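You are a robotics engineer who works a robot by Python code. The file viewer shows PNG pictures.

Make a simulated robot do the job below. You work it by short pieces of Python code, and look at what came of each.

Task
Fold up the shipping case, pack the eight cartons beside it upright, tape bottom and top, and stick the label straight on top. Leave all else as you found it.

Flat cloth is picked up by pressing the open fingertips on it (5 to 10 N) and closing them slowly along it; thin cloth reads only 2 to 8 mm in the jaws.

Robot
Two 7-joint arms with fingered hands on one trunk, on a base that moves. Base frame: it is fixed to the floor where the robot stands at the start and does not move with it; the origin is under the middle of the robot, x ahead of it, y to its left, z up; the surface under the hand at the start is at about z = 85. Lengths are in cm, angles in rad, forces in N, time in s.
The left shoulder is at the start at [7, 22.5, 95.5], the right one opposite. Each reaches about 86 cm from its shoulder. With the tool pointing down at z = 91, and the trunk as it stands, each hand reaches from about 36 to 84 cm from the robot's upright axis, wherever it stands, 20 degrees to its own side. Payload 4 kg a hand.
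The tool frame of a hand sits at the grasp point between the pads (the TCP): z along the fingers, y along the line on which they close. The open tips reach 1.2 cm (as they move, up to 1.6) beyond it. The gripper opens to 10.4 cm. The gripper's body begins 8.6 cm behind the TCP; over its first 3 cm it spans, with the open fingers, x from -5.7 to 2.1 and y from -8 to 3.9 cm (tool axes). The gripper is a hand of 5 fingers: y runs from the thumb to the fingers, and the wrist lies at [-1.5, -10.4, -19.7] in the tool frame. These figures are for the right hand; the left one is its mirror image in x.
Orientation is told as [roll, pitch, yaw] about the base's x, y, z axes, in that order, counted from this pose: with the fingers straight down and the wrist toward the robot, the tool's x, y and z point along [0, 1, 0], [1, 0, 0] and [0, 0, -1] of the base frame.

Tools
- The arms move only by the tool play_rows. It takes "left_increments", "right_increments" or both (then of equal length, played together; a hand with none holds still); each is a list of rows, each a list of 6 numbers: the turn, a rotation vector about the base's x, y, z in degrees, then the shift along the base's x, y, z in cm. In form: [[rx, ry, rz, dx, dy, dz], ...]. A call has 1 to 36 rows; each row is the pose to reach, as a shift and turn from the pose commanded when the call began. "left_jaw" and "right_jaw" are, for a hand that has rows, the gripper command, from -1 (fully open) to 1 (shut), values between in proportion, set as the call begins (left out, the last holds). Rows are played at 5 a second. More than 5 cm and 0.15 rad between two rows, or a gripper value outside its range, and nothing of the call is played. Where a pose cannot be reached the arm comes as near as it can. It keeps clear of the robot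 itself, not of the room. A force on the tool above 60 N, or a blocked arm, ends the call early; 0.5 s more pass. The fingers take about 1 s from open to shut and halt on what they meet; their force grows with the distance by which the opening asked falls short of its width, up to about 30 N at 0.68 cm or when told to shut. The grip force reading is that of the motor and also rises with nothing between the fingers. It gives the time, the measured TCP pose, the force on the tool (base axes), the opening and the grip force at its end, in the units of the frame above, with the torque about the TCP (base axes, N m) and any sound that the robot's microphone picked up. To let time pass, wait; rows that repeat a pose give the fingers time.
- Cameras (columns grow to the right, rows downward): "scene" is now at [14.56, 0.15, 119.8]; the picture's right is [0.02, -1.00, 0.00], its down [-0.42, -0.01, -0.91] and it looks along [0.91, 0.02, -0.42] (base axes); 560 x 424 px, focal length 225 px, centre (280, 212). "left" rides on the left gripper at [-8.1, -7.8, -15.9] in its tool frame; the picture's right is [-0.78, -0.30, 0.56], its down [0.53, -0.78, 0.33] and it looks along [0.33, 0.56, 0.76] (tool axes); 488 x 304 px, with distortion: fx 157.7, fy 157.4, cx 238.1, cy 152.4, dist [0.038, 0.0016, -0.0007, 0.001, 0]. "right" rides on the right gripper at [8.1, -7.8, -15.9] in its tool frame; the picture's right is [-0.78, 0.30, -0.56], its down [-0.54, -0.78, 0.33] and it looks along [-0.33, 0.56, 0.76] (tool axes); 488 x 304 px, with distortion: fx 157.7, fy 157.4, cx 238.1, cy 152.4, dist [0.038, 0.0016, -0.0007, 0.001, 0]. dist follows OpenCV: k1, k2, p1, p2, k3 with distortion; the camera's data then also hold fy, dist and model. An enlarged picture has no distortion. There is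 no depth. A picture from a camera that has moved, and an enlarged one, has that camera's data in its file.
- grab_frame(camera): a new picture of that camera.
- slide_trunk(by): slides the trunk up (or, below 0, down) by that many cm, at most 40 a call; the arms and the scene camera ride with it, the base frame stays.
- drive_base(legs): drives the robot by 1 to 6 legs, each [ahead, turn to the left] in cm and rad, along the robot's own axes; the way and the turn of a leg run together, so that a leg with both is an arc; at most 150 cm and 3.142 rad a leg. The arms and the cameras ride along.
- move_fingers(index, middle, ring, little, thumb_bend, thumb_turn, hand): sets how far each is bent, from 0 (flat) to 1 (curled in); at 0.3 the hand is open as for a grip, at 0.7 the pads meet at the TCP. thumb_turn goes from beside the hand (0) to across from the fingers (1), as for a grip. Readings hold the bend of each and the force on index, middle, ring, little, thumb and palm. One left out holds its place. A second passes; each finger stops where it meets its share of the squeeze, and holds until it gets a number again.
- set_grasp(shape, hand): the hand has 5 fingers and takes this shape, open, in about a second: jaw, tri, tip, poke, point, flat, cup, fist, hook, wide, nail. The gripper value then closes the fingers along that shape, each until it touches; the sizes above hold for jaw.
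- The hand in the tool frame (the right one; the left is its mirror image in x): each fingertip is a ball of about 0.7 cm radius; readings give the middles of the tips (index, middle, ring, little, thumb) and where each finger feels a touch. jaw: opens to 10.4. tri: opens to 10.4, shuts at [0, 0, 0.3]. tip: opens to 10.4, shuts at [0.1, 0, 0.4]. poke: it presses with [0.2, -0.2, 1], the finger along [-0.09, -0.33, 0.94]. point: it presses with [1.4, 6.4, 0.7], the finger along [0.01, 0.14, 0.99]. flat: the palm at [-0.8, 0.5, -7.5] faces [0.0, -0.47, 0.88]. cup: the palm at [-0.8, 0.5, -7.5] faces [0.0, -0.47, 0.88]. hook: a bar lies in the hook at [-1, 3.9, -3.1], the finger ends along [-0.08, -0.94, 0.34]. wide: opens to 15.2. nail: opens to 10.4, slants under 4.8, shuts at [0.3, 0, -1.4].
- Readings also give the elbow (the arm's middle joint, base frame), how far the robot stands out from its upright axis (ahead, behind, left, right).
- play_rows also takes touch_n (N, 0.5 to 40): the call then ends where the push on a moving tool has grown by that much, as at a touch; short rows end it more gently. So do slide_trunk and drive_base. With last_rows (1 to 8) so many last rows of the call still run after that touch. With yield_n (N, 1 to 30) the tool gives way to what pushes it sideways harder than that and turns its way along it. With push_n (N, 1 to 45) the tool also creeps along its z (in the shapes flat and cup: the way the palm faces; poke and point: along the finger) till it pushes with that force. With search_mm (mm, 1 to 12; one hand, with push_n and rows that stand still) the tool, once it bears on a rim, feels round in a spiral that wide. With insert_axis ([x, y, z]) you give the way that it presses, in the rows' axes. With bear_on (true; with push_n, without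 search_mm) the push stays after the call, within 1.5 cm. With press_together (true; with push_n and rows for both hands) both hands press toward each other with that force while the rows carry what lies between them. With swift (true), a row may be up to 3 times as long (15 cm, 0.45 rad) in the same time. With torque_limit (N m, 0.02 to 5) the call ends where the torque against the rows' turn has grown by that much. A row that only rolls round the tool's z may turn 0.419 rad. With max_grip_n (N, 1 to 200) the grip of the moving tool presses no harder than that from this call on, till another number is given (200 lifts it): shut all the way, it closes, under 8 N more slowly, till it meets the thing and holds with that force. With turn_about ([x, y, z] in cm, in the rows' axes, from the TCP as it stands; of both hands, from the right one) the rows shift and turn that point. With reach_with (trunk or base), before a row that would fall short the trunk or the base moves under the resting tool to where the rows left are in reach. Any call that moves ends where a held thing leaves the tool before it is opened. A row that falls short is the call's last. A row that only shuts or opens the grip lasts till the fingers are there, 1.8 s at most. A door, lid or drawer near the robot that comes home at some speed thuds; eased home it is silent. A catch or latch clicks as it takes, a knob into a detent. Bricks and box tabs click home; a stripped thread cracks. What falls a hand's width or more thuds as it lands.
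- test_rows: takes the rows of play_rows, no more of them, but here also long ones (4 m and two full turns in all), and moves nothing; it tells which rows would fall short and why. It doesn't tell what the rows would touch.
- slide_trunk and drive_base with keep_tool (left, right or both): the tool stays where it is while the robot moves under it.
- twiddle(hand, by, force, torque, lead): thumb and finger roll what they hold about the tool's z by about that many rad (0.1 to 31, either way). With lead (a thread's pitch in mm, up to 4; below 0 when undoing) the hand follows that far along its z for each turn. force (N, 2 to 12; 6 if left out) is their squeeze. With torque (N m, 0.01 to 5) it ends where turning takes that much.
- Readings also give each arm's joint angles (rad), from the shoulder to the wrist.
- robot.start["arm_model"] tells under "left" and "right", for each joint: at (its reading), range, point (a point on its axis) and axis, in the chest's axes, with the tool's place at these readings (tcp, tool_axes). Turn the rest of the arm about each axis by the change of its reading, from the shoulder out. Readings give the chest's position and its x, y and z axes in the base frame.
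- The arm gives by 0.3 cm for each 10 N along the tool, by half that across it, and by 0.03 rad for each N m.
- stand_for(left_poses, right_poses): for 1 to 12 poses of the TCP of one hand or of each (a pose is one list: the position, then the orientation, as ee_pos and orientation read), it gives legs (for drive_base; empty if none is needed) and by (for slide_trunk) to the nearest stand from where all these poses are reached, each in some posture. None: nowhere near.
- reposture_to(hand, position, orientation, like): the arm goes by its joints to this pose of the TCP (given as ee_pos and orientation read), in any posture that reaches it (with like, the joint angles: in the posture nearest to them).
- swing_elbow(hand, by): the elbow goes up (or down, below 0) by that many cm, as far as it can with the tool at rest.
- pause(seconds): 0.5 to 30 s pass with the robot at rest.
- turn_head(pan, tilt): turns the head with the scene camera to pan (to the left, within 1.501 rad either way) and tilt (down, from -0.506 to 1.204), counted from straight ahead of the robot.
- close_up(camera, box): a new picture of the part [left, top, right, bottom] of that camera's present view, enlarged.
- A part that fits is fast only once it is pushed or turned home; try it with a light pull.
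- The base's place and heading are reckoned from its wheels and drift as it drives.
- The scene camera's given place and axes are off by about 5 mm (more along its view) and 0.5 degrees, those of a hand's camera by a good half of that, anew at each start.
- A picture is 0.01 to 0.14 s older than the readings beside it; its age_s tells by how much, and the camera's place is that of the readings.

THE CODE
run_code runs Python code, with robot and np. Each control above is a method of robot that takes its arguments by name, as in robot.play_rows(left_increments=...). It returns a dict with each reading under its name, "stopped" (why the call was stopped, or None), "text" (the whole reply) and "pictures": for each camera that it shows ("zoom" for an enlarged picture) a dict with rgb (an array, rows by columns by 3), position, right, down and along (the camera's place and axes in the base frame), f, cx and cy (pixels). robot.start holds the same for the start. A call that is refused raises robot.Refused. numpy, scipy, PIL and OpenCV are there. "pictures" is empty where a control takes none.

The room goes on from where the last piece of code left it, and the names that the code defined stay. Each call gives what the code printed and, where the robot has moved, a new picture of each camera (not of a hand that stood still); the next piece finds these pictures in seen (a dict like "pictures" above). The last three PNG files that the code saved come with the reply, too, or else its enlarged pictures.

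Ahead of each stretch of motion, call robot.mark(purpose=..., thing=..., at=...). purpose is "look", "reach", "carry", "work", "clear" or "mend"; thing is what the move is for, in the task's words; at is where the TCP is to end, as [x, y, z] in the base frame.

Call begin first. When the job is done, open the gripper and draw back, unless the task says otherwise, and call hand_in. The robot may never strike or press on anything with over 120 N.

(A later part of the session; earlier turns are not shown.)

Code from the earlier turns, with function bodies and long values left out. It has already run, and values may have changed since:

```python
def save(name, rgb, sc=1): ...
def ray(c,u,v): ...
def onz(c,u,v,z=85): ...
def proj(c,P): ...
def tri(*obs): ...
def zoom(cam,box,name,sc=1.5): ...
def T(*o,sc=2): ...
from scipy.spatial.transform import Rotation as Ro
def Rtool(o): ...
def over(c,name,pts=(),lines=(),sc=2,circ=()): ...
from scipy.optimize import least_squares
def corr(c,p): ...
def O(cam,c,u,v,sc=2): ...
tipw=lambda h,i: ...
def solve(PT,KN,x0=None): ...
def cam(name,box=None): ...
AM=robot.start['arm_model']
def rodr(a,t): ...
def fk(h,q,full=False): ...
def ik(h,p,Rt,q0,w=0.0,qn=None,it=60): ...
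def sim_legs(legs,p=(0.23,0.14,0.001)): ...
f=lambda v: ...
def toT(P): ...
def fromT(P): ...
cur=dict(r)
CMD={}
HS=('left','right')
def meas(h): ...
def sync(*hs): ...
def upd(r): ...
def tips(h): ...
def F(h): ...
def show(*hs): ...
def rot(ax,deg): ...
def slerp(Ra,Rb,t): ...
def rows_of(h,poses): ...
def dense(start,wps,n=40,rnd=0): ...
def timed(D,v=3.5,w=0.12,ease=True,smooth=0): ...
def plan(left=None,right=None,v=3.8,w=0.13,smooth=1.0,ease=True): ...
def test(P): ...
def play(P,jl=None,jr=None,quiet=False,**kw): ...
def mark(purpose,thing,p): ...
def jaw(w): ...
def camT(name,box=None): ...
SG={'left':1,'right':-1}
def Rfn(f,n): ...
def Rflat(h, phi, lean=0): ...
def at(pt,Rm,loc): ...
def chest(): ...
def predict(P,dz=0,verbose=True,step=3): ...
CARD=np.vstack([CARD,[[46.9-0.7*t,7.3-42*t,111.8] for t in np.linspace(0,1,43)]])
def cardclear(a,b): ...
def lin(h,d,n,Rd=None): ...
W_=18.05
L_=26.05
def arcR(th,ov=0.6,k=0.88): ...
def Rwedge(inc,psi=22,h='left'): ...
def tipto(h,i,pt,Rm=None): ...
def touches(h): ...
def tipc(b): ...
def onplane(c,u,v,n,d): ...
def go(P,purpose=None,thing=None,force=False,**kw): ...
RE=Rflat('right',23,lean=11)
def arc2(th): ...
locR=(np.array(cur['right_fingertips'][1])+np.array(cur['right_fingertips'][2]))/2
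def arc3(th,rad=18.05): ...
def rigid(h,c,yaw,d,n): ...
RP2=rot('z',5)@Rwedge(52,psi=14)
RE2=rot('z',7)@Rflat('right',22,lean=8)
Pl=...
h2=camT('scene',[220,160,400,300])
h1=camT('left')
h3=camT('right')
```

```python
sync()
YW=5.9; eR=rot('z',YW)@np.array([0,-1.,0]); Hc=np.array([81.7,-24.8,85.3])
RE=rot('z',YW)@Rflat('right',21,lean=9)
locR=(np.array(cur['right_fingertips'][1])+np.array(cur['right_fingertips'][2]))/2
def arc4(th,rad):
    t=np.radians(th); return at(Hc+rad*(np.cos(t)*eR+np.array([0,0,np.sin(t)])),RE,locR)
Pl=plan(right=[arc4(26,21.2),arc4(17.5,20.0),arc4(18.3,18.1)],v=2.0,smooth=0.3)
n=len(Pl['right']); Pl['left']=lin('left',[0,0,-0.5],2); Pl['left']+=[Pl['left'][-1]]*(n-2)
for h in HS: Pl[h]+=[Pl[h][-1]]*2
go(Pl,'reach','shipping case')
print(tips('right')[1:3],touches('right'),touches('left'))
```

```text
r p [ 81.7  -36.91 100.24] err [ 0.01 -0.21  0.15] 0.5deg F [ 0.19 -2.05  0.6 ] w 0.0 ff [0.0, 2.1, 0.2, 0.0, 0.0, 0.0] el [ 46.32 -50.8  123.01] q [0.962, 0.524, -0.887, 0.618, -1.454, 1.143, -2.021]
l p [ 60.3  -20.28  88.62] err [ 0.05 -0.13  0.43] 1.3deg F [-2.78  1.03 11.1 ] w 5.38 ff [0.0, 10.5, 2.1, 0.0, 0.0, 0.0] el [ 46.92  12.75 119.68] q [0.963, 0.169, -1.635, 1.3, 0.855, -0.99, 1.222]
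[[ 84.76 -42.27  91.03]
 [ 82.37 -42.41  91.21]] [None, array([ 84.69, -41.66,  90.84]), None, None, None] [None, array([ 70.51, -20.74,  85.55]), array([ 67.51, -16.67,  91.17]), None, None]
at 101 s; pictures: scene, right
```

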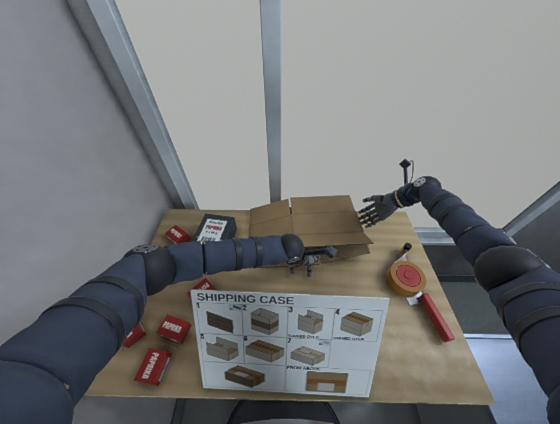

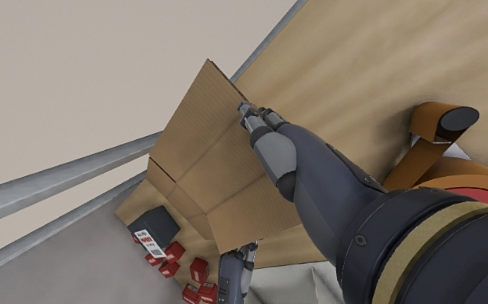

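```python
seq=[(18.5,17.8),(21,17.7),(26,17.7),(32,17.7),(39,17.7),(46,17.7),(53,17.7),(60,17.7),(67,17.7),(74,17.7),(81,17.7),(87,17.7),(89.5,17.7),(89.5,17.7),(89.5,17.7),(89.5,17.7)]
Pl={'right':[arc4(*s_) for s_ in seq]}
go(Pl,'work','shipping case'); show('left')
print(tips('right')[1:3],touches('right'),touches('left'))
h2=camT('scene',[220,160,400,300]); save('b.png',h2['rgb'],2)
h1=camT('left'); save('a.png',h1['rgb'],2)
h3=camT('right'); save('c.png',h3['rgb'],2)
```

```text
r p [ 80.07 -19.87 112.16] err [ 0.13 -0.11  0.05] 0.3deg F [ 0.08 -0.11 -0.8 ] w 0.0 ff [0.1, 1.0, 0.1, 0.0, 0.0, 0.0] el [ 47.6  -50.95 125.19] q [1.054, 0.525, -1.018, 1.22, -1.658, 1.112, -1.306]
l p [ 60.22 -20.26  88.46] err [-0.03 -0.11  0.27] 1.1deg F [-3.35  1.22 10.1 ] w 5.38 ff [0.1, 10.3, 0.1, 0.0, 0.0, 0.0] el [ 47.38  12.84 119.84] q [0.962, 0.171, -1.634, 1.302, 0.855, -0.988, 1.227]
[[ 82.86 -24.81 103.11]
 [ 80.6  -25.32 103.11]] [None, array([ 82.9 , -24.23, 102.99]), None, None, None] [None, array([ 70.48, -20.81,  85.37]), None, None, None]
at 105 s; pictures: scene, right, b.png, a.png, c.png
```

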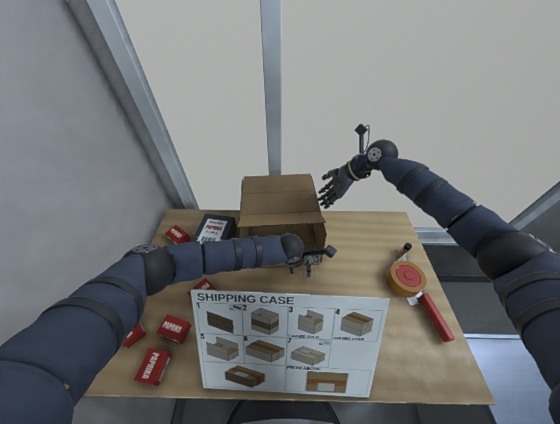

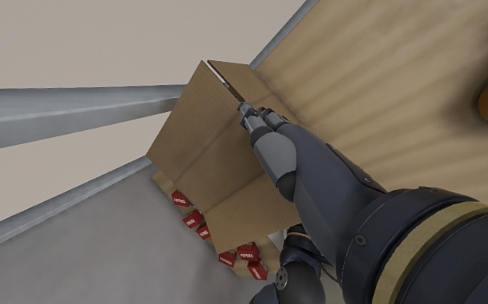

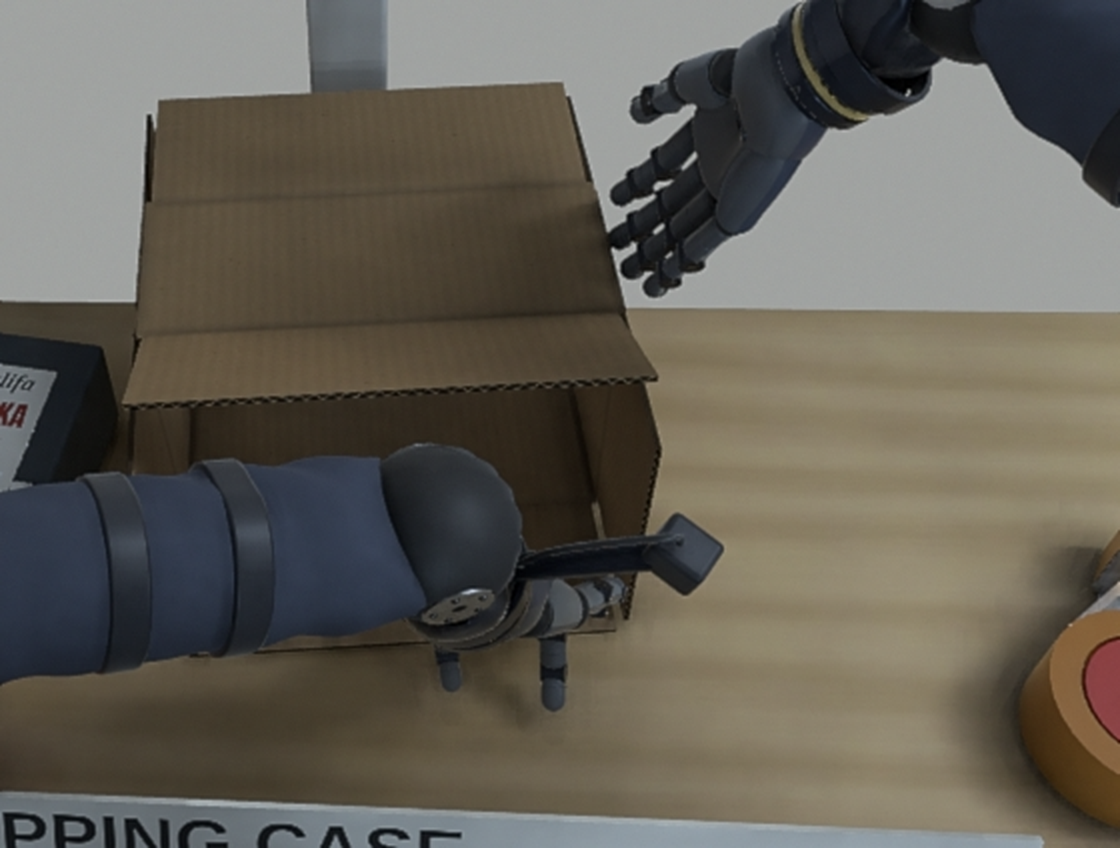

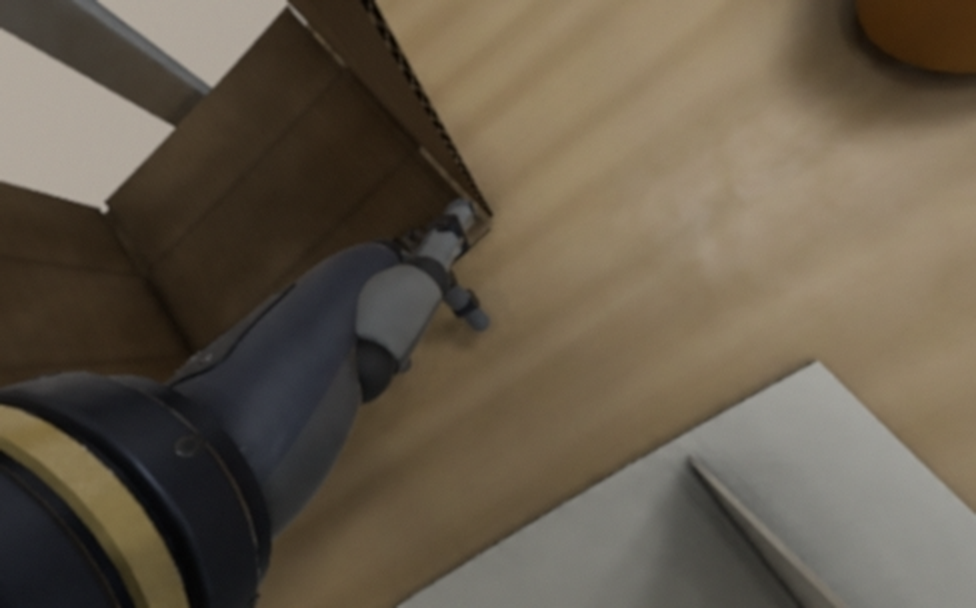

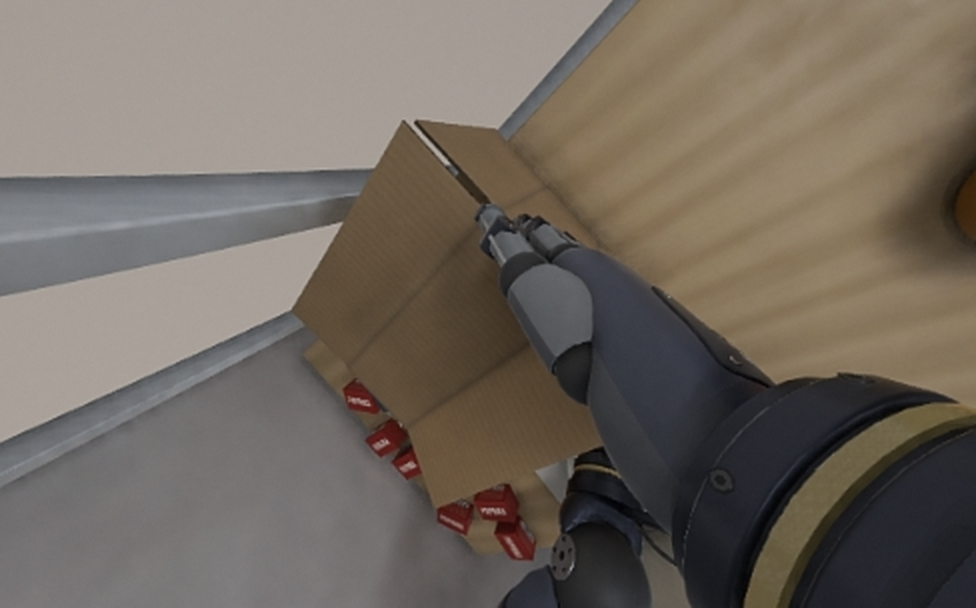

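```python
mark('work','shipping case',CMD['right'][0]+[0.6,0,-1.6])
upd(robot.move_fingers(index=0.17,little=0.22,hand='right')); print(tips('right'),cur['right_finger forces'])
play({'right':lin('right',[0.6,0.05,-2.6],10)},touch_n=9)
print(tips('right'),touches('right'))
h2=camT('scene',[220,160,400,300]); save('b.png',h2['rgb'],2)
```

```text
[[ 83.72 -22.86 105.76]
 [ 82.87 -24.8  103.13]
 [ 80.61 -25.31 103.13]
 [ 77.74 -24.34 105.66]
 [ 85.79 -25.62 110.1 ]] [0.0, 0.9, 0.0, 0.0, 0.1, 0.1]
STOP stopped in row 10 (right hand): the force on the tool changed by as much as was asked; the commanded pose now lies on the row's line, as far along as the tool got
r p [ 80.54 -19.92 110.62] err [0. 0. 0.] 0.0deg F [ 0.25 -0.34  4.  ] w 4.13 ff [3.9, 0.1, 0.0, 1.0, 0.0, 0.1] el [ 47.9  -50.2  124.74] q [1.044, 0.503, -1.025, 1.173, -1.663, 1.089, -1.34]
[[ 84.03 -22.45 104.69]
 [ 83.45 -24.84 101.67]
 [ 81.12 -25.43 101.61]
 [ 78.35 -24.58 103.98]
 [ 86.41 -25.68 108.67]] [array([ 83.93, -22.48, 103.76]), None, None, array([ 78.35, -24.19, 103.62]), None]
at 108 s; pictures: scene, right, b.png
```

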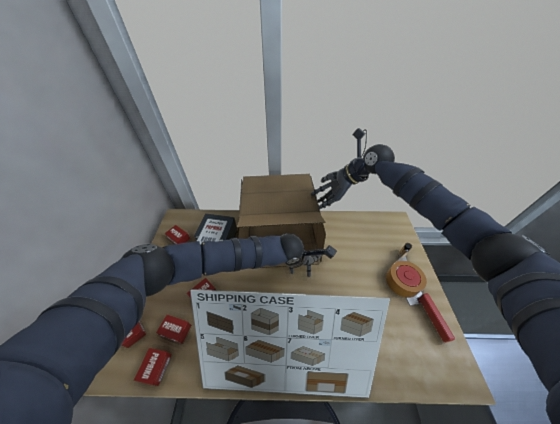

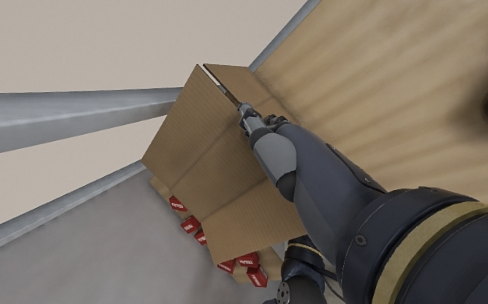

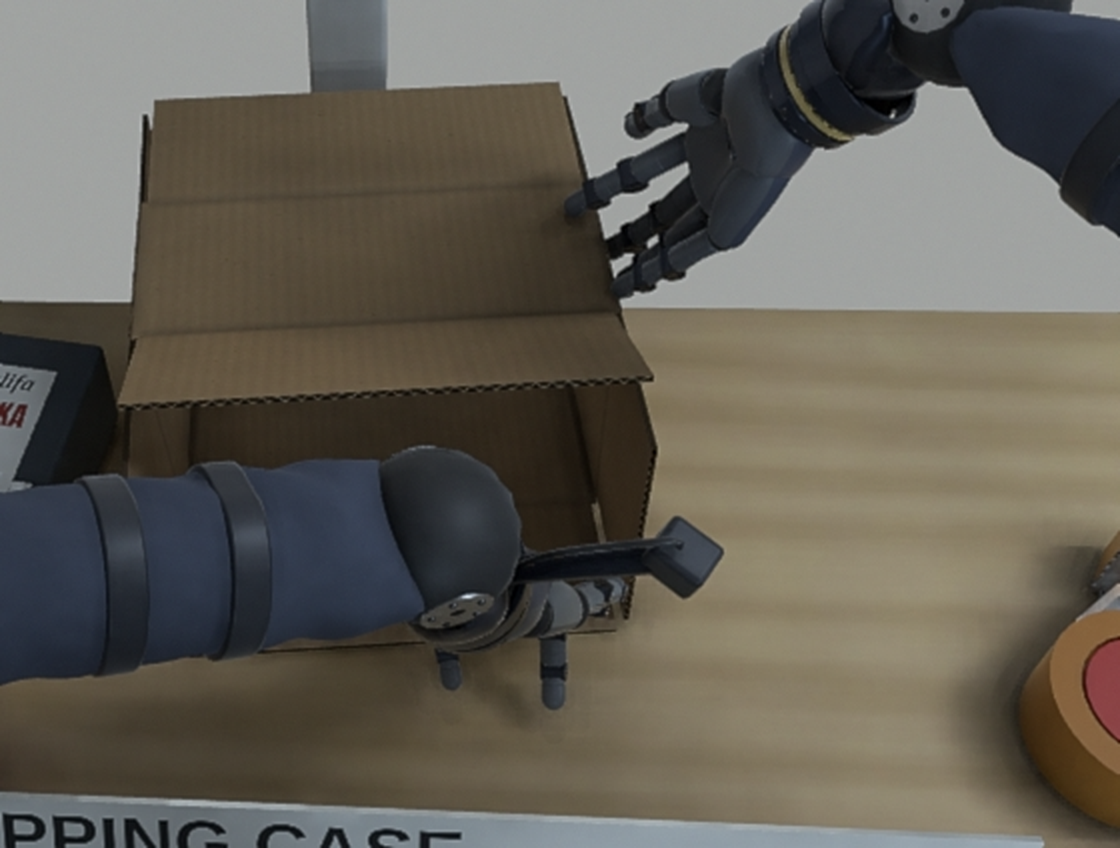

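```python
print(onz(h2,155/2,100/2,103.65),onz(h2,560/2,83/2,103.65),onz(h2,134/2,338/2,103.65),onz(h2,622/2,311/2,103.65))
sync('left')
RP3=rot('z',0)@Rwedge(54,psi=14)
Pl=plan(left=[tipto('left',1,[69.5,-19.5,89]),tipto('left',1,[65,-10,97.5],RP3),tipto('left',1,[63.2,-1,98.5],RP3),tipto('left',1,[64,3.2,97],RP3),tipto('left',1,[67,3.0,94],RP3)],v=3.2,smooth=0.7)
n=len(Pl['left']); Pl['right']=lin('right',[0,0,-0.55],2); Pl['right']+=[Pl['right'][-1]]*(n-2)
_=predict({'left':Pl['left']},step=1)
print(test(Pl))
```

```text
[ 93.99   3.32 103.65] [ 96.23 -22.15 103.65] [ 74.45   1.75 103.65] [ 77.   -24.37 103.65]
l 0 e0.0 el [ 47.19  14.07 120.56] wr [ 58.18 -13.51 111.4 ] card 1.5 [ 0.98  0.21 -1.63  1.38  0.84 -1.02  1.26]
l 1 e0.0 el [ 47.31  16.33 121.57] wr [ 57.41 -11.98 113.72] card 2.5 [ 1.01  0.28 -1.62  1.51  0.85 -1.07  1.28]
l 2 e0.0 el [ 47.17  18.73 122.61] wr [ 56.8   -9.98 115.68] card 3.5 [ 1.03  0.35 -1.61  1.61  0.88 -1.11  1.28]
l 3 e0.0 el [ 46.84  21.07 123.71] wr [ 56.18  -7.92 117.59] card 4.5 [ 1.06  0.43 -1.6   1.71  0.91 -1.14  1.27]
l 4 e0.0 el [ 46.34  23.31 124.88] wr [ 55.56  -5.87 119.5 ] card 5.5 [ 1.09  0.5  -1.59  1.8   0.95 -1.16  1.26]
l 5 e0.0 el [ 45.64  25.48 126.08] wr [ 54.96  -3.77 121.31] card 6.7 [ 1.11  0.58 -1.58  1.88  0.99 -1.18  1.24]
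l 6 e0.0 el [ 44.43  27.82 127.04] wr [ 54.35  -1.24 122.33] card 7.2 [ 1.12  0.66 -1.58  1.95  1.02 -1.18  1.21]
l 7 e0.0 el [ 42.74  30.23 127.87] wr [ 53.76   1.65 122.67] card 7.3 [ 1.12  0.75 -1.58  2.    1.03 -1.16  1.17]
l 8 e0.0 el [ 40.86  32.45 128.76] wr [ 53.22   4.54 122.95] card 7.3 [ 1.12  0.85 -1.58  2.04  1.05 -1.14  1.12]
l 9 e0.0 el [ 39.05  34.18 129.46] wr [ 53.19   7.37 122.62] card 7.0 [ 1.12  0.92 -1.58  2.04  1.08 -1.1   1.05]
l 10 e0.0 el [ 38.06  34.94 129.63] wr [ 53.99   9.56 121.46] card 6.7 [ 1.11  0.96 -1.58  2.    1.1  -1.05  0.97]
l 11 e0.0 el [ 38.66  34.27 128.94] wr [ 55.74  10.06 119.6 ] card 6.6 [ 1.09  0.93 -1.59  1.9   1.11 -1.01  0.91]
l 12 e0.0 el [ 39.17  33.71 128.49] wr [ 56.67   9.99 118.66] card 6.7 [ 1.08  0.9  -1.59  1.85  1.12 -0.99  0.89]
every row is in reach
at 108 s; pictures: scene
```

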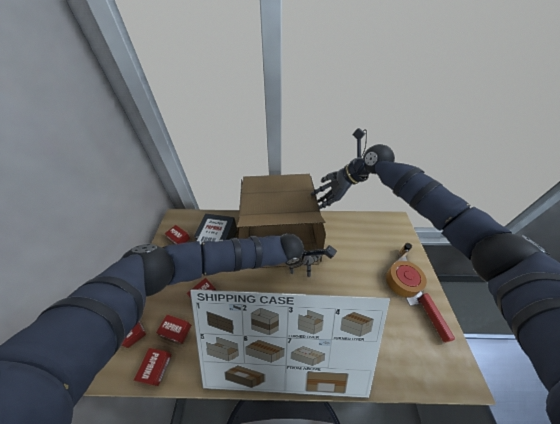

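```python
def Rw(inc,psi=14,yaw=0): return rot('z',yaw)@Rwedge(inc,psi=psi)
Pl=plan(left=[tipto('left',1,[69.7,-19.5,89],Rw(55,yaw=3)),tipto('left',1,[65.3,-10,95],Rw(68,10)),tipto('left',1,[63.6,-1,96],Rw(72,4)),tipto('left',1,[64.2,3.0,95],Rw(70,4)),tipto('left',1,[67,2.8,93],Rw(62,6))],v=3.2,smooth=0.6)
n=len(Pl['left']); Pl['right']=lin('right',[0,0,-0.55],2); Pl['right']+=[Pl['right'][-1]]*(n-2)
o=predict({'left':Pl['left']},step=2)
if max(x[2][3][1] for x in o['left'])<33: go(Pl,'reach','shipping case')
print(tips('left'),touches('right'),cur['stands out'])
h2=camT('scene',[200,160,380,300]); save('b.png',h2['rgb'],2)
```

```text
l 1 e0.0 el [ 47.88  15.23 122.03] wr [ 59.53 -12.49 114.22] card 3.6 [ 1.03  0.24 -1.6   1.43  0.97 -1.1   1.19]
l 3 e0.0 el [ 47.92  19.1  124.18] wr [ 60.33  -8.74 118.16] card 6.1 [ 1.09  0.36 -1.56  1.56  1.13 -1.21  1.14]
l 5 e0.0 el [ 47.35  22.66 126.21] wr [ 61.14  -4.78 121.54] card 8.7 [ 1.13  0.48 -1.53  1.65  1.29 -1.32  1.07]
l 7 e0.0 el [ 45.93  26.25 127.8 ] wr [ 61.14  -0.4  122.99] card 10.2 [ 1.17  0.6  -1.53  1.72  1.35 -1.4   1.06]
l 9 e0.0 el [ 43.62  29.59 128.5 ] wr [ 60.98   4.59 122.29] card 10.4 [ 1.16  0.73 -1.54  1.75  1.34 -1.39  0.98]
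l 11 e0.0 el [ 42.33  30.46 127.49] wr [ 59.88   6.11 119.49] card 8.3 [ 1.1   0.76 -1.55  1.74  1.18 -1.23  0.96]
l p [57.35  2.79 97.33] err [-0.08  0.1  -0.19] 0.9deg F [ 0.81 -0.02 -0.8 ] w 5.38 ff [0.0, 0.1, 0.0, 0.0, 0.1, 0.0] el [ 42.35  30.27 126.93] q [1.087, 0.757, -1.538, 1.733, 1.187, -1.241, 0.951]
r p [ 80.56 -19.77 110.55] err [0.01 0.15 0.48] 0.4deg F [ 0.05  0.3  13.2 ] w 4.06 ff [9.8, 0.0, 0.1, 3.8, 0.0, 0.0] el [ 47.29 -50.34 124.69] q [1.038, 0.504, -1.026, 1.18, -1.669, 1.077, -1.34]
[[59.33  2.02 95.55]
 [66.68  3.09 92.7 ]
 [66.65  5.3  93.42]
 [60.01  7.54 96.61]
 [64.51 -1.6  98.34]] [array([ 84.06, -22.3 , 103.65]), None, None, array([ 78.14, -24.2 , 103.36]), None] [73.6, 27.0, 50.5, 44.9]
at 111 s; pictures: scene, left, b.png
```

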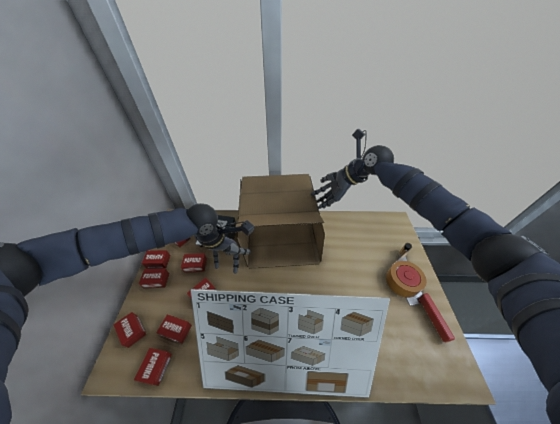

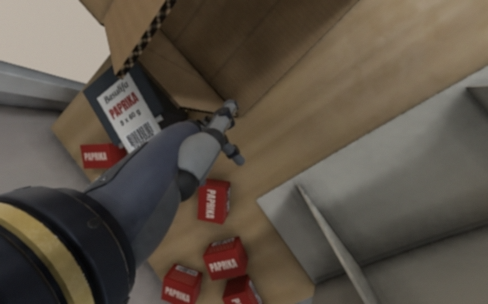

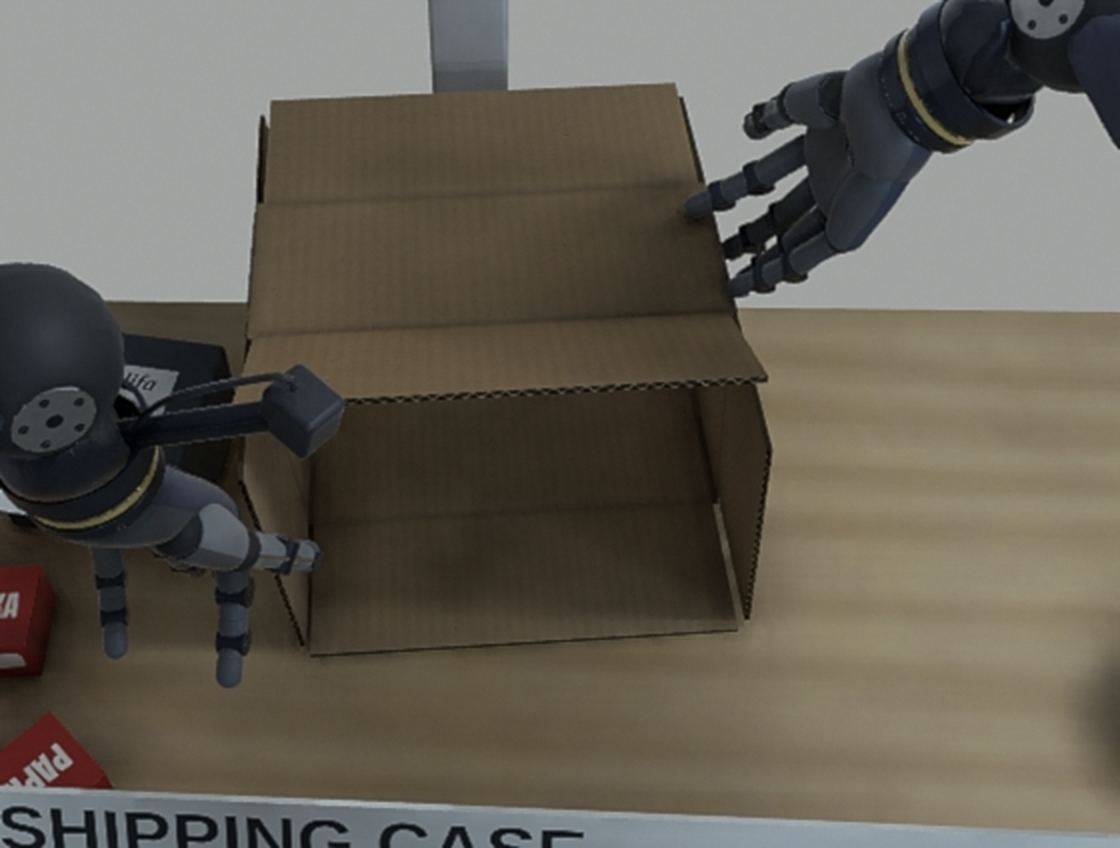

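```python
sync('left'); Cc=np.array([74.85,1.35,92.7])
def fl(b,r=7.6,off=0.75):
    a=np.radians(b+YW); d=np.array([-np.cos(a),-np.sin(a),0]); n=np.array([-np.sin(a),np.cos(a),0])
    return tipto('left',1,Cc+r*d+off*n,Rw(np.interp(b,[0,70],[62,52]),np.interp(b,[0,70],[6,10])))
bs=[-5,3,12,22,32,42,52,62,71,78,80,80,80]
Pl={'left':[fl(b) for b in bs]}
o=predict(Pl,step=4)
go(Pl,'work','shipping case'); show('right')
print(tips('left'),touches('left'),touches('right'))
h2=camT('scene',[200,160,380,300]); save('b.png',h2['rgb'],2)
```

```text
l 3 e0.0 el [ 43.71  27.99 126.01] wr [ 59.44   2.23 118.67] card 6.8 [ 1.07  0.67 -1.55  1.72  1.1  -1.21  1.03]
l 7 e0.0 el [ 45.08  25.35 124.96] wr [ 60.51  -0.59 117.59] card 6.2 [ 1.06  0.57 -1.55  1.64  1.   -1.13  1.05]
l 11 e0.0 el [ 45.82  24.09 124.86] wr [ 62.31  -1.14 117.32] card 6.8 [ 1.07  0.53 -1.54  1.56  1.01 -1.11  1.  ]
l 12 e0.0 el [ 45.82  24.09 124.86] wr [ 62.31  -1.14 117.32] card 6.8 [ 1.07  0.53 -1.54  1.56  1.01 -1.11  1.  ]
l p [63.54 -5.86 95.45] err [ 0.01 -0.03 -0.04] 0.3deg F [-2.37  1.68  0.6 ] w 5.38 ff [0.1, 2.9, 0.1, 0.1, 0.0, 0.0] el [ 45.6   24.14 124.66] q [1.066, 0.529, -1.532, 1.562, 1.007, -1.115, 1.009]
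r p [ 80.72 -19.7  110.2 ] err [0.18 0.23 0.13] 1.0deg F [ 1.17 -1.6   7.7 ] w 4.24 ff [6.9, 0.0, 0.0, 0.0, 0.0, 0.0] el [ 47.5  -50.31 124.44] q [1.033, 0.508, -1.026, 1.182, -1.674, 1.066, -1.349]
[[ 65.78  -6.8   94.11]
 [ 73.38  -6.    92.45]
 [ 73.62  -3.96  93.17]
 [ 66.5   -1.25  94.98]
 [ 70.19 -10.41  98.01]] [None, array([74.  , -6.52, 92.16]), None, None, None] [array([ 83.98, -21.82, 103.63]), None, None, None, None]
at 114 s; pictures: scene, right, left, b.png
```

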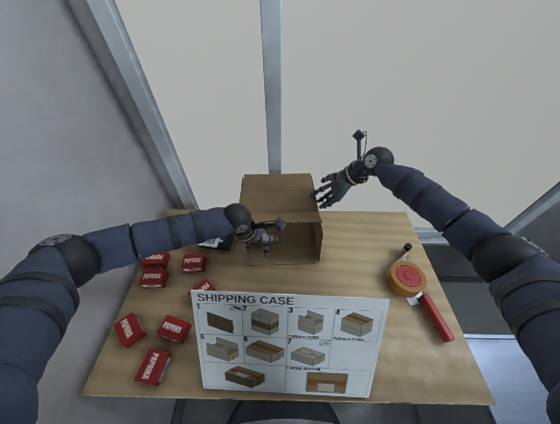

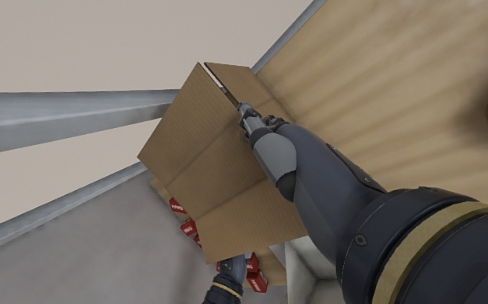

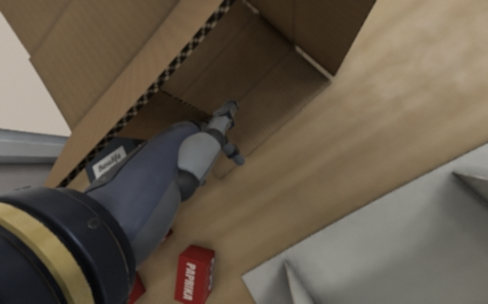

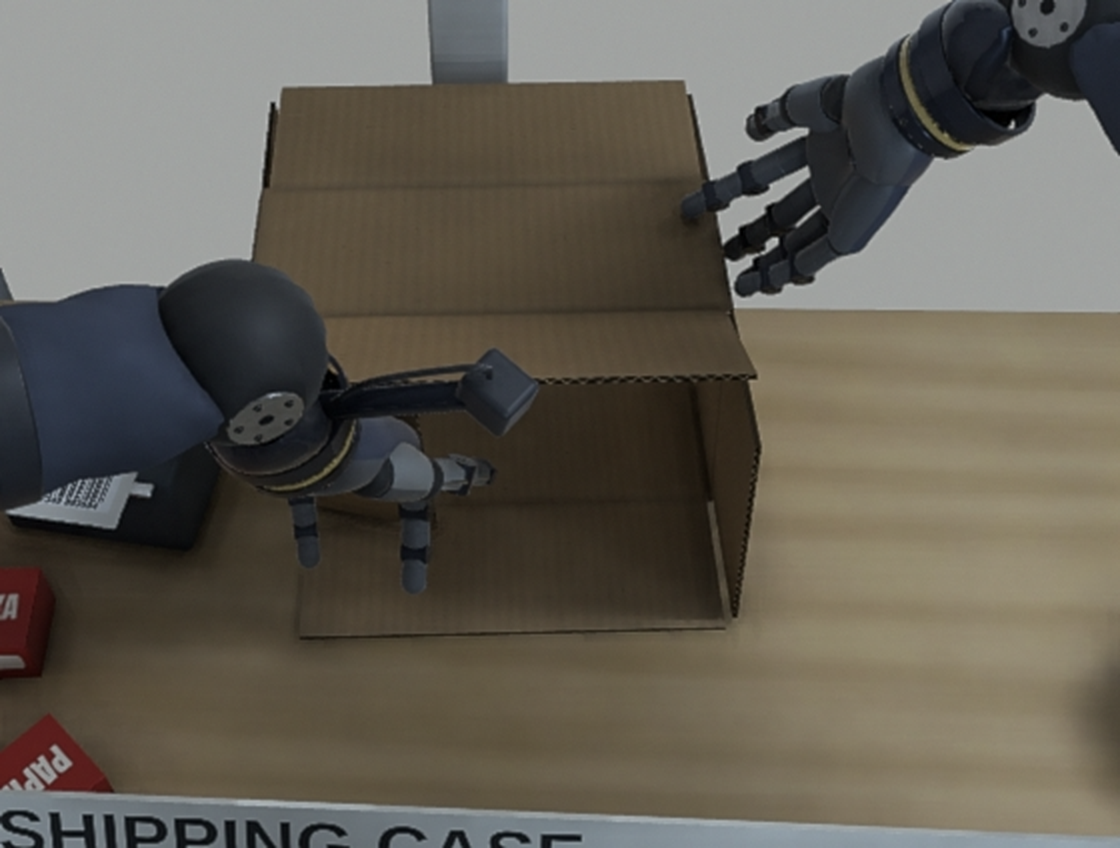

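```python
Pl=plan(left=[tipto('left',1,[70.5,-5.8,93.2]),tipto('left',1,[66,-5,95.5],Rw(62,8)),tipto('left',1,[63.8,-1,98],Rw(70,4))],v=2.6,smooth=0.5)
go(Pl,'clear','shipping case'); show('right')
h2=camT('scene',[200,160,380,300]); save('b.png',h2['rgb'],2)
h1=camT('left'); save('a.png',h1['rgb'],2)
```

```text
l p [ 55.6   -1.68 103.71] err [ 0.23  0.02 -0.13] 0.3deg F [0.14 0.28 0.5 ] w 5.38 ff [0.0, 0.1, 0.0, 0.0, 0.0, 0.0] el [ 45.63  27.42 128.49] q [1.185, 0.653, -1.487, 1.768, 1.347, -1.468, 1.058]
r p [ 80.63 -19.69 110.45] err [0.09 0.23 0.38] 0.8deg F [-0.52  0.59 13.  ] w 4.17 ff [12.7, 0.1, 0.1, 0.0, 0.1, 0.1] el [ 47.78 -50.68 124.67] q [1.037, 0.508, -1.025, 1.185, -1.67, 1.072, -1.342]
at 117 s; pictures: scene, left, b.png, a.png
```

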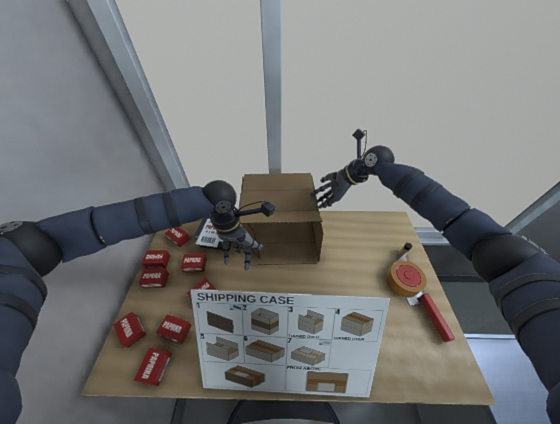

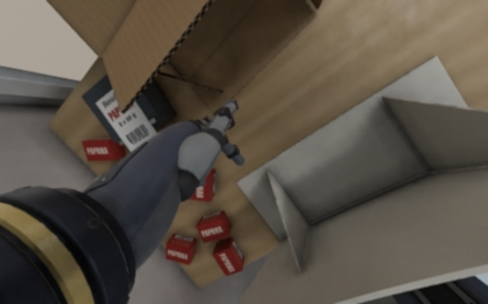

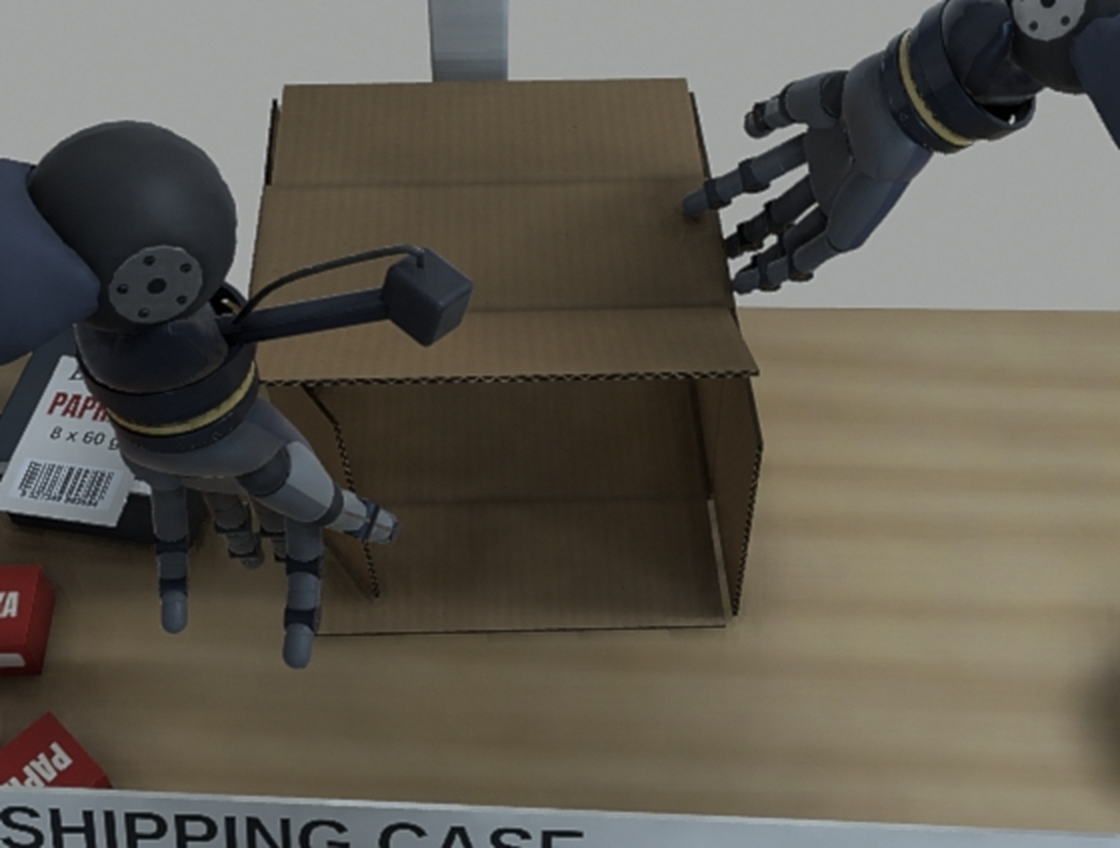

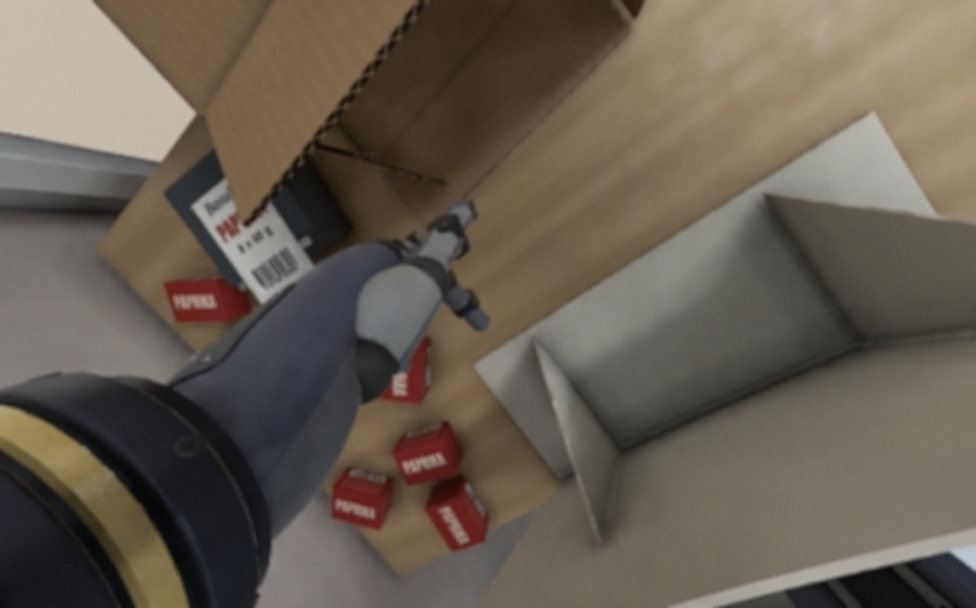

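```python
TK=0.3; HL=5.1; HSs=4.8; FL=9.05
def boxpts(Rb,c,skew=0,fa=None):
    """box frame: x along L, y along W, z tube axis. flaps: key (side,end), side in x+,x-,y+,y-; end +1/-1; angle inward in deg.
    returns dict of named points (outer surface), and line list"""
    fa=fa or {}; sk=np.radians(skew); ex=np.array([1.,0,0]); ey=np.array([np.sin(sk),np.cos(sk),0]); ez=np.array([0,0,1.])
    Pn={};Ls=[]
    for side in ('x+','x-','y+','y-'):
        s_=1 if side[1]=='+' else -1
        if side[0]=='x': mid=s_*L_/2*ex; al=ey; hw=W_/2; n=s_*np.array([np.cos(sk),-np.sin(sk),0]); hh=HSs
        else: mid=s_*W_/2*ey; al=ex; hw=L_/2; n=s_*np.array([0,1.,0]); hh=HL
        for e in (1,-1):
            b=np.radians(fa.get((side,e),0)); d=e*ez*np.cos(b)-n*np.sin(b); no=n*np.cos(b)+e*ez*np.sin(b)
            for k in (1,-1):
                Pn[(side,e,k,'w')]=mid+k*hw*al+e*hh*ez+TK*n
                Pn[(side,e,k,'r')]=mid+k*(hw-0.3)*al+e*hh*ez+TK*no
                Pn[(side,e,k,'t')]=Pn[(side,e,k,'r')]+FL*d
                Pn[(side,e,k,'ti')]=Pn[(side,e,k,'t')]-TK*no
                Ls.append(((side,e,k,'r'),(side,e,k,'t')))
            Ls+=[((side,e,1,'w'),(side,e,-1,'w')),((side,e,1,'t'),(side,e,-1,'t'))]
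        for k in (1,-1): Ls.append(((side,1,k,'w'),(side,-1,k,'w')))
    Pn={k:np.array(c)+Rb@v for k,v in Pn.items()}
    return Pn,[(Pn[a],Pn[b]) for a,b in Ls]
# lying: box z(+1 end) = toward robot ; box x = +Y (left) ; box y = z cross x
def Rlie(yaw): 
    z_=np.array([-1.,0,0]);x_=np.array([0,1.,0]); return rot('z',yaw)@np.array([x_,np.cross(z_,x_),z_]).T
print(Rlie(0))
obs=[(('y-',-1,1,'t'),h2,284,85),(('y-',-1,-1,'t'),h2,685,78),(('y-',-1,1,'w'),h2,265,185),(('y-',1,-1,'w'),h2,735,306),(('y-',1,-1,'t'),h2,758,371),
(('y+',1,-1,'ti'),h2,724,626),(('x-',1,1,'t'),h2,738,614),(('x+',1,1,'t'),h2,378,597),(('x+',1,-1,'t'),h2,338,426),(('x+',1,1,'t'),h1,443,183),(('y-',1,1,'t'),h1,245,222),(('y-',1,1,'w'),h1,201,113)]
def fres(v):
    Pn,_=boxpts(Rlie(v[2]),[v[0],v[1],85.3+W_/2],v[3],{('x+',1):v[4],('y-',1):v[5]})
    return np.concatenate([proj(c,Pn[k])-[u/2,w/2] for k,c,u,w in obs])
so=least_squares(fres,[82,-11,3,0,35,-38]); print(so.x,np.abs(so.fun).max()); v=so.x
Pn,Ls=boxpts(Rlie(v[2]),[v[0],v[1],85.3+W_/2],v[3],{('x+',1):v[4],('y-',1):v[5]}); over(h2,'a.png',lines=Ls)
```

```text
[[ 0.  0. -1.]
 [ 1.  0.  0.]
 [ 0. -1.  0.]]
[ 81.85 -10.97   2.59  -3.11  35.55 -28.33] 2.645406703333208
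at 117 s; pictures: a.png
```

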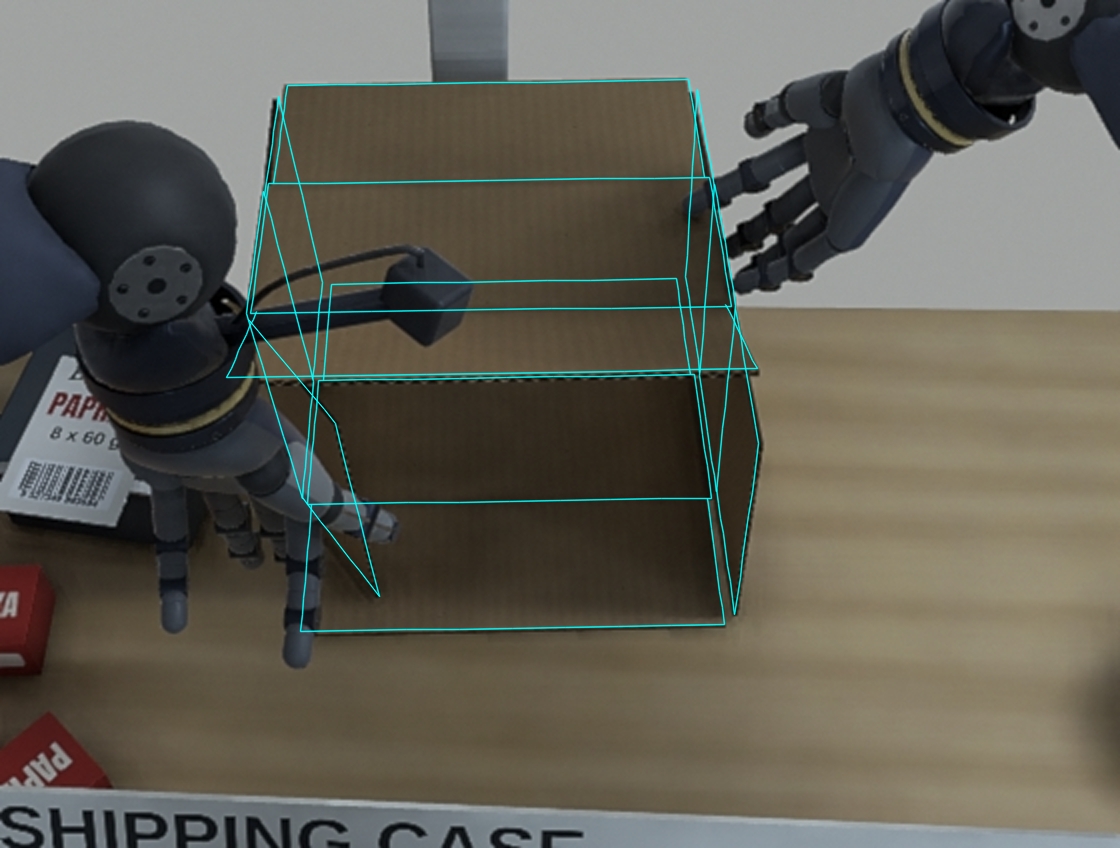

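```python
for h in HS:
    t_,R_,P_,A_=fk(h,np.zeros(7),True); print(h,t_); print(R_); print(P_); print(A_)
print(chest(), cur['trunk travel left (down, up)'])
```

```text
left [  3.46  21.   -86.03]
[[-0.   0.8 -0.6]
 [ 1.   0.  -0. ]
 [-0.  -0.6 -0.8]]
[[  6.98  15.5    0.01]
 [  6.98  22.5    0.01]
 [  6.98  22.5   -9.89]
 [  8.98  22.5  -32.99]
 [  6.98  22.5  -42.91]
 [  6.98  22.5  -63.99]
 [  6.99  22.5  -69.49]]
[[ 0. -1.  0.]
 [ 1.  0.  0.]
 [-0.  0.  1.]
 [ 0. -1. -0.]
 [-0.  0.  1.]
 [ 0. -1.  0.]
 [-0.  0.  1.]]
right [  3.46 -21.01 -86.03]
[[-0.   0.8 -0.6]
 [ 1.   0.   0. ]
 [ 0.  -0.6 -0.8]]
[[  6.98 -15.5    0.01]
 [  6.98 -22.5    0.01]
 [  6.98 -22.5   -9.89]
 [  8.98 -22.5  -32.99]
 [  6.98 -22.5  -42.9 ]
 [  6.98 -22.5  -63.99]
 [  6.98 -22.5  -69.49]]
[[ 0. -1.  0.]
 [-1.  0. -0.]
 [ 0.  0. -1.]
 [-0. -1.  0.]
 [ 0.  0. -1.]
 [-0. -1. -0.]
 [ 0.  0. -1.]]
(array([ 13.67, -13.87, 138.86]), array([[ 1.  , -0.02, -0.  ],
       [ 0.02,  1.  ,  0.  ],
       [ 0.  , -0.  ,  1.  ]])) [-88.3, 5.7]
at 117 s; pictures: none, as the robot has not moved
```

```python
Z0={h:fk(h,np.zeros(7),True) for h in HS}
UP=np.array([2.,0,-33]);FO=np.array([-2.,0,-31])
q4g=np.linspace(0.13,2.513,200); dg=np.array([np.linalg.norm(UP+rodr([0,-1,0],q)@FO) for q in q4g])
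WL={h:Z0[h][1].T@(Z0[h][2][5]-Z0[h][0]) for h in HS}
PS=np.radians(np.arange(-180,180,5))
def segd(a,b,pts):
    d=b-a; t=np.clip(np.einsum('nkj,nj->nk',pts[None]-a[:,None],d)/(d*d).sum(1)[:,None],0,1)
    return np.linalg.norm(a[:,None]+t[...,None]*d[:,None]-pts[None],axis=2),t
def allik(h,p,Rm,ch=None):
    c,Rc=ch or chest(); s=SG[h]
    S=np.array([6.98,22.5*s,0]); Wt=Rc.T@(p+Rm@WL[h]-c)-S; d=np.linalg.norm(Wt)
    if d>63.6 or d<dg[-1]: return None,d
    q4=np.interp(-d,-dg,q4g); R4=rodr([0,-1,0],q4); w0=UP+R4@FO; u=Wt/d; u0=w0/np.linalg.norm(w0)
    e0=UP-u0*(UP@u0); e0/=np.linalg.norm(e0); B0=np.array([u0,e0,np.cross(u0,e0)]).T
    up=np.array([0,0,1.])-u*u[2]; up/=np.linalg.norm(up); side=np.cross(up,u)*s
    e=np.cos(PS)[:,None]*side+np.sin(PS)[:,None]*up
    Rs=np.stack([np.tile(u,(len(PS),1)),e,np.cross(u,e)],2)@B0.T
    eu=Ro.from_matrix(Rs).as_euler('YXZ'); 
    Rw_=np.transpose(Rs@R4,(0,2,1))@(Rc.T@Rm@Z0[h][1].T); ew=Ro.from_matrix(Rw_).as_euler('ZYZ')
    rg=np.array(AM[h]['range']); wrap=lambda x:(x+np.pi)%(2*np.pi)-np.pi
    El=(Rs@UP+S)@Rc.T+c; Wr=np.tile(p+Rm@WL[h],(len(PS),1)); Sh=np.tile(Rc@S+c,(len(PS),1))
    d1,_=segd(Sh,El,CARD); d2,t2=segd(El,Wr,CARD)
    cl=np.minimum(d1.min(1)-6.5,(d2-(6.3-2.3*t2)).min(1)); cl=np.minimum(cl,np.minimum(43-6.5-El[:,1],El[:,1]+76-6.5)); cl=np.minimum(cl,El[:,2]-98)
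    out=[]
    for br in (0,1):
        ww=ew if br==0 else np.c_[wrap(ew[:,0]+np.pi),-ew[:,1],wrap(ew[:,2]+np.pi)]
        Q=np.c_[-eu[:,0],s*eu[:,1],s*eu[:,2],np.full(len(PS),q4),s*ww[:,0],-ww[:,1],s*ww[:,2]]
        mg=np.minimum(Q-rg[:,0],rg[:,1]-Q); mg[:,3]=1
        out.append((Q,mg.min(1),cl,El))
    return out,d
def feas(h,poses,ch=None,verbose=False):
    """best continuous branch; score = min(clearance cm, 20*joint margin)"""
    sols=[allik(h,p,Rm,ch) for p,Rm in poses]; dm=max(s_[1] for s_ in sols)
    if any(s_[0] is None for s_ in sols): return -99,dm,None
    best=(-99,None)
    for br in (0,1):
        V=None;back=[]
        for i,(o,_) in enumerate(sols):
            Q,mg,cl,El=o[br]; sc=np.minimum(np.minimum(mg*20,cl),8)
            if V is None: V=sc; back.append(None)
            else:
                ok=np.abs(Q[:,None]-Qp[None]).max(2)<0.6
                M=np.where(ok,V[None],-99)-1e-3*np.abs(Q[:,None]-Qp[None]).sum(2); back.append(M.argmax(1)); V=np.minimum(M.max(1),sc)
            Qp=Q
        j=int(V.argmax())
        if V[j]>best[0]:
            path=[j]
            for b in back[:0:-1]: path.append(int(b[path[-1]]))
            path=path[::-1]; best=(V[j],[(br,np.degrees(PS[k]),sols[i][0][br][0][k],sols[i][0][br][3][k]) for i,k in enumerate(path)])
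    if verbose and best[1]:
        for x in best[1][::max(1,len(best[1])//6)]: print('  br',x[0],'sw %.0f'%x[1],x[2],x[3])
    return round(float(best[0]),1),round(float(dm),1),best[1]
o,d=allik('left',*meas('left')); 
for Q,mg,cl,El in o:
    k=np.abs(Q-cur['left_joint angles']).sum(1).argmin(); print(Q[k],El[k],np.degrees(PS[k]),cl[k])
print(cur['left_joint angles'],toT(cur['left_elbow']))
o,d=allik('right',*meas('right')); 
for Q,mg,cl,El in o:
    k=np.abs(Q-cur['right_joint angles']).sum(1).argmin(); print(Q[k],El[k],np.degrees(PS[k]),cl[k])
print(cur['right_joint angles'])
```

```text
[ 1.14  0.65 -1.44  1.77  1.32 -1.5   1.05] [ 45.08  27.52 127.73] -10.0 8.982307536326328
[ 2.11 -0.24 -3.09  1.77  0.39  0.44  2.96] [ 48.8    1.27 153.74] 95.0 15.615418270827096
[1.185, 0.653, -1.487, 1.768, 1.347, -1.468, 1.058] [ 45.63  27.42 128.49]
[ 1.88  0.1  -3.    1.18 -2.27 -0.63  0.6 ] [ 52.99 -38.59 147.11] 80.0 24.950576243574982
[ 1.05  0.51 -1.06  1.18 -1.64  1.05 -1.34] [ 47.53 -50.48 125.13] -25.0 13.849372895138583
[1.037, 0.508, -1.025, 1.185, -1.67, 1.072, -1.342]
at 117 s; pictures: none, as the robot has not moved
```

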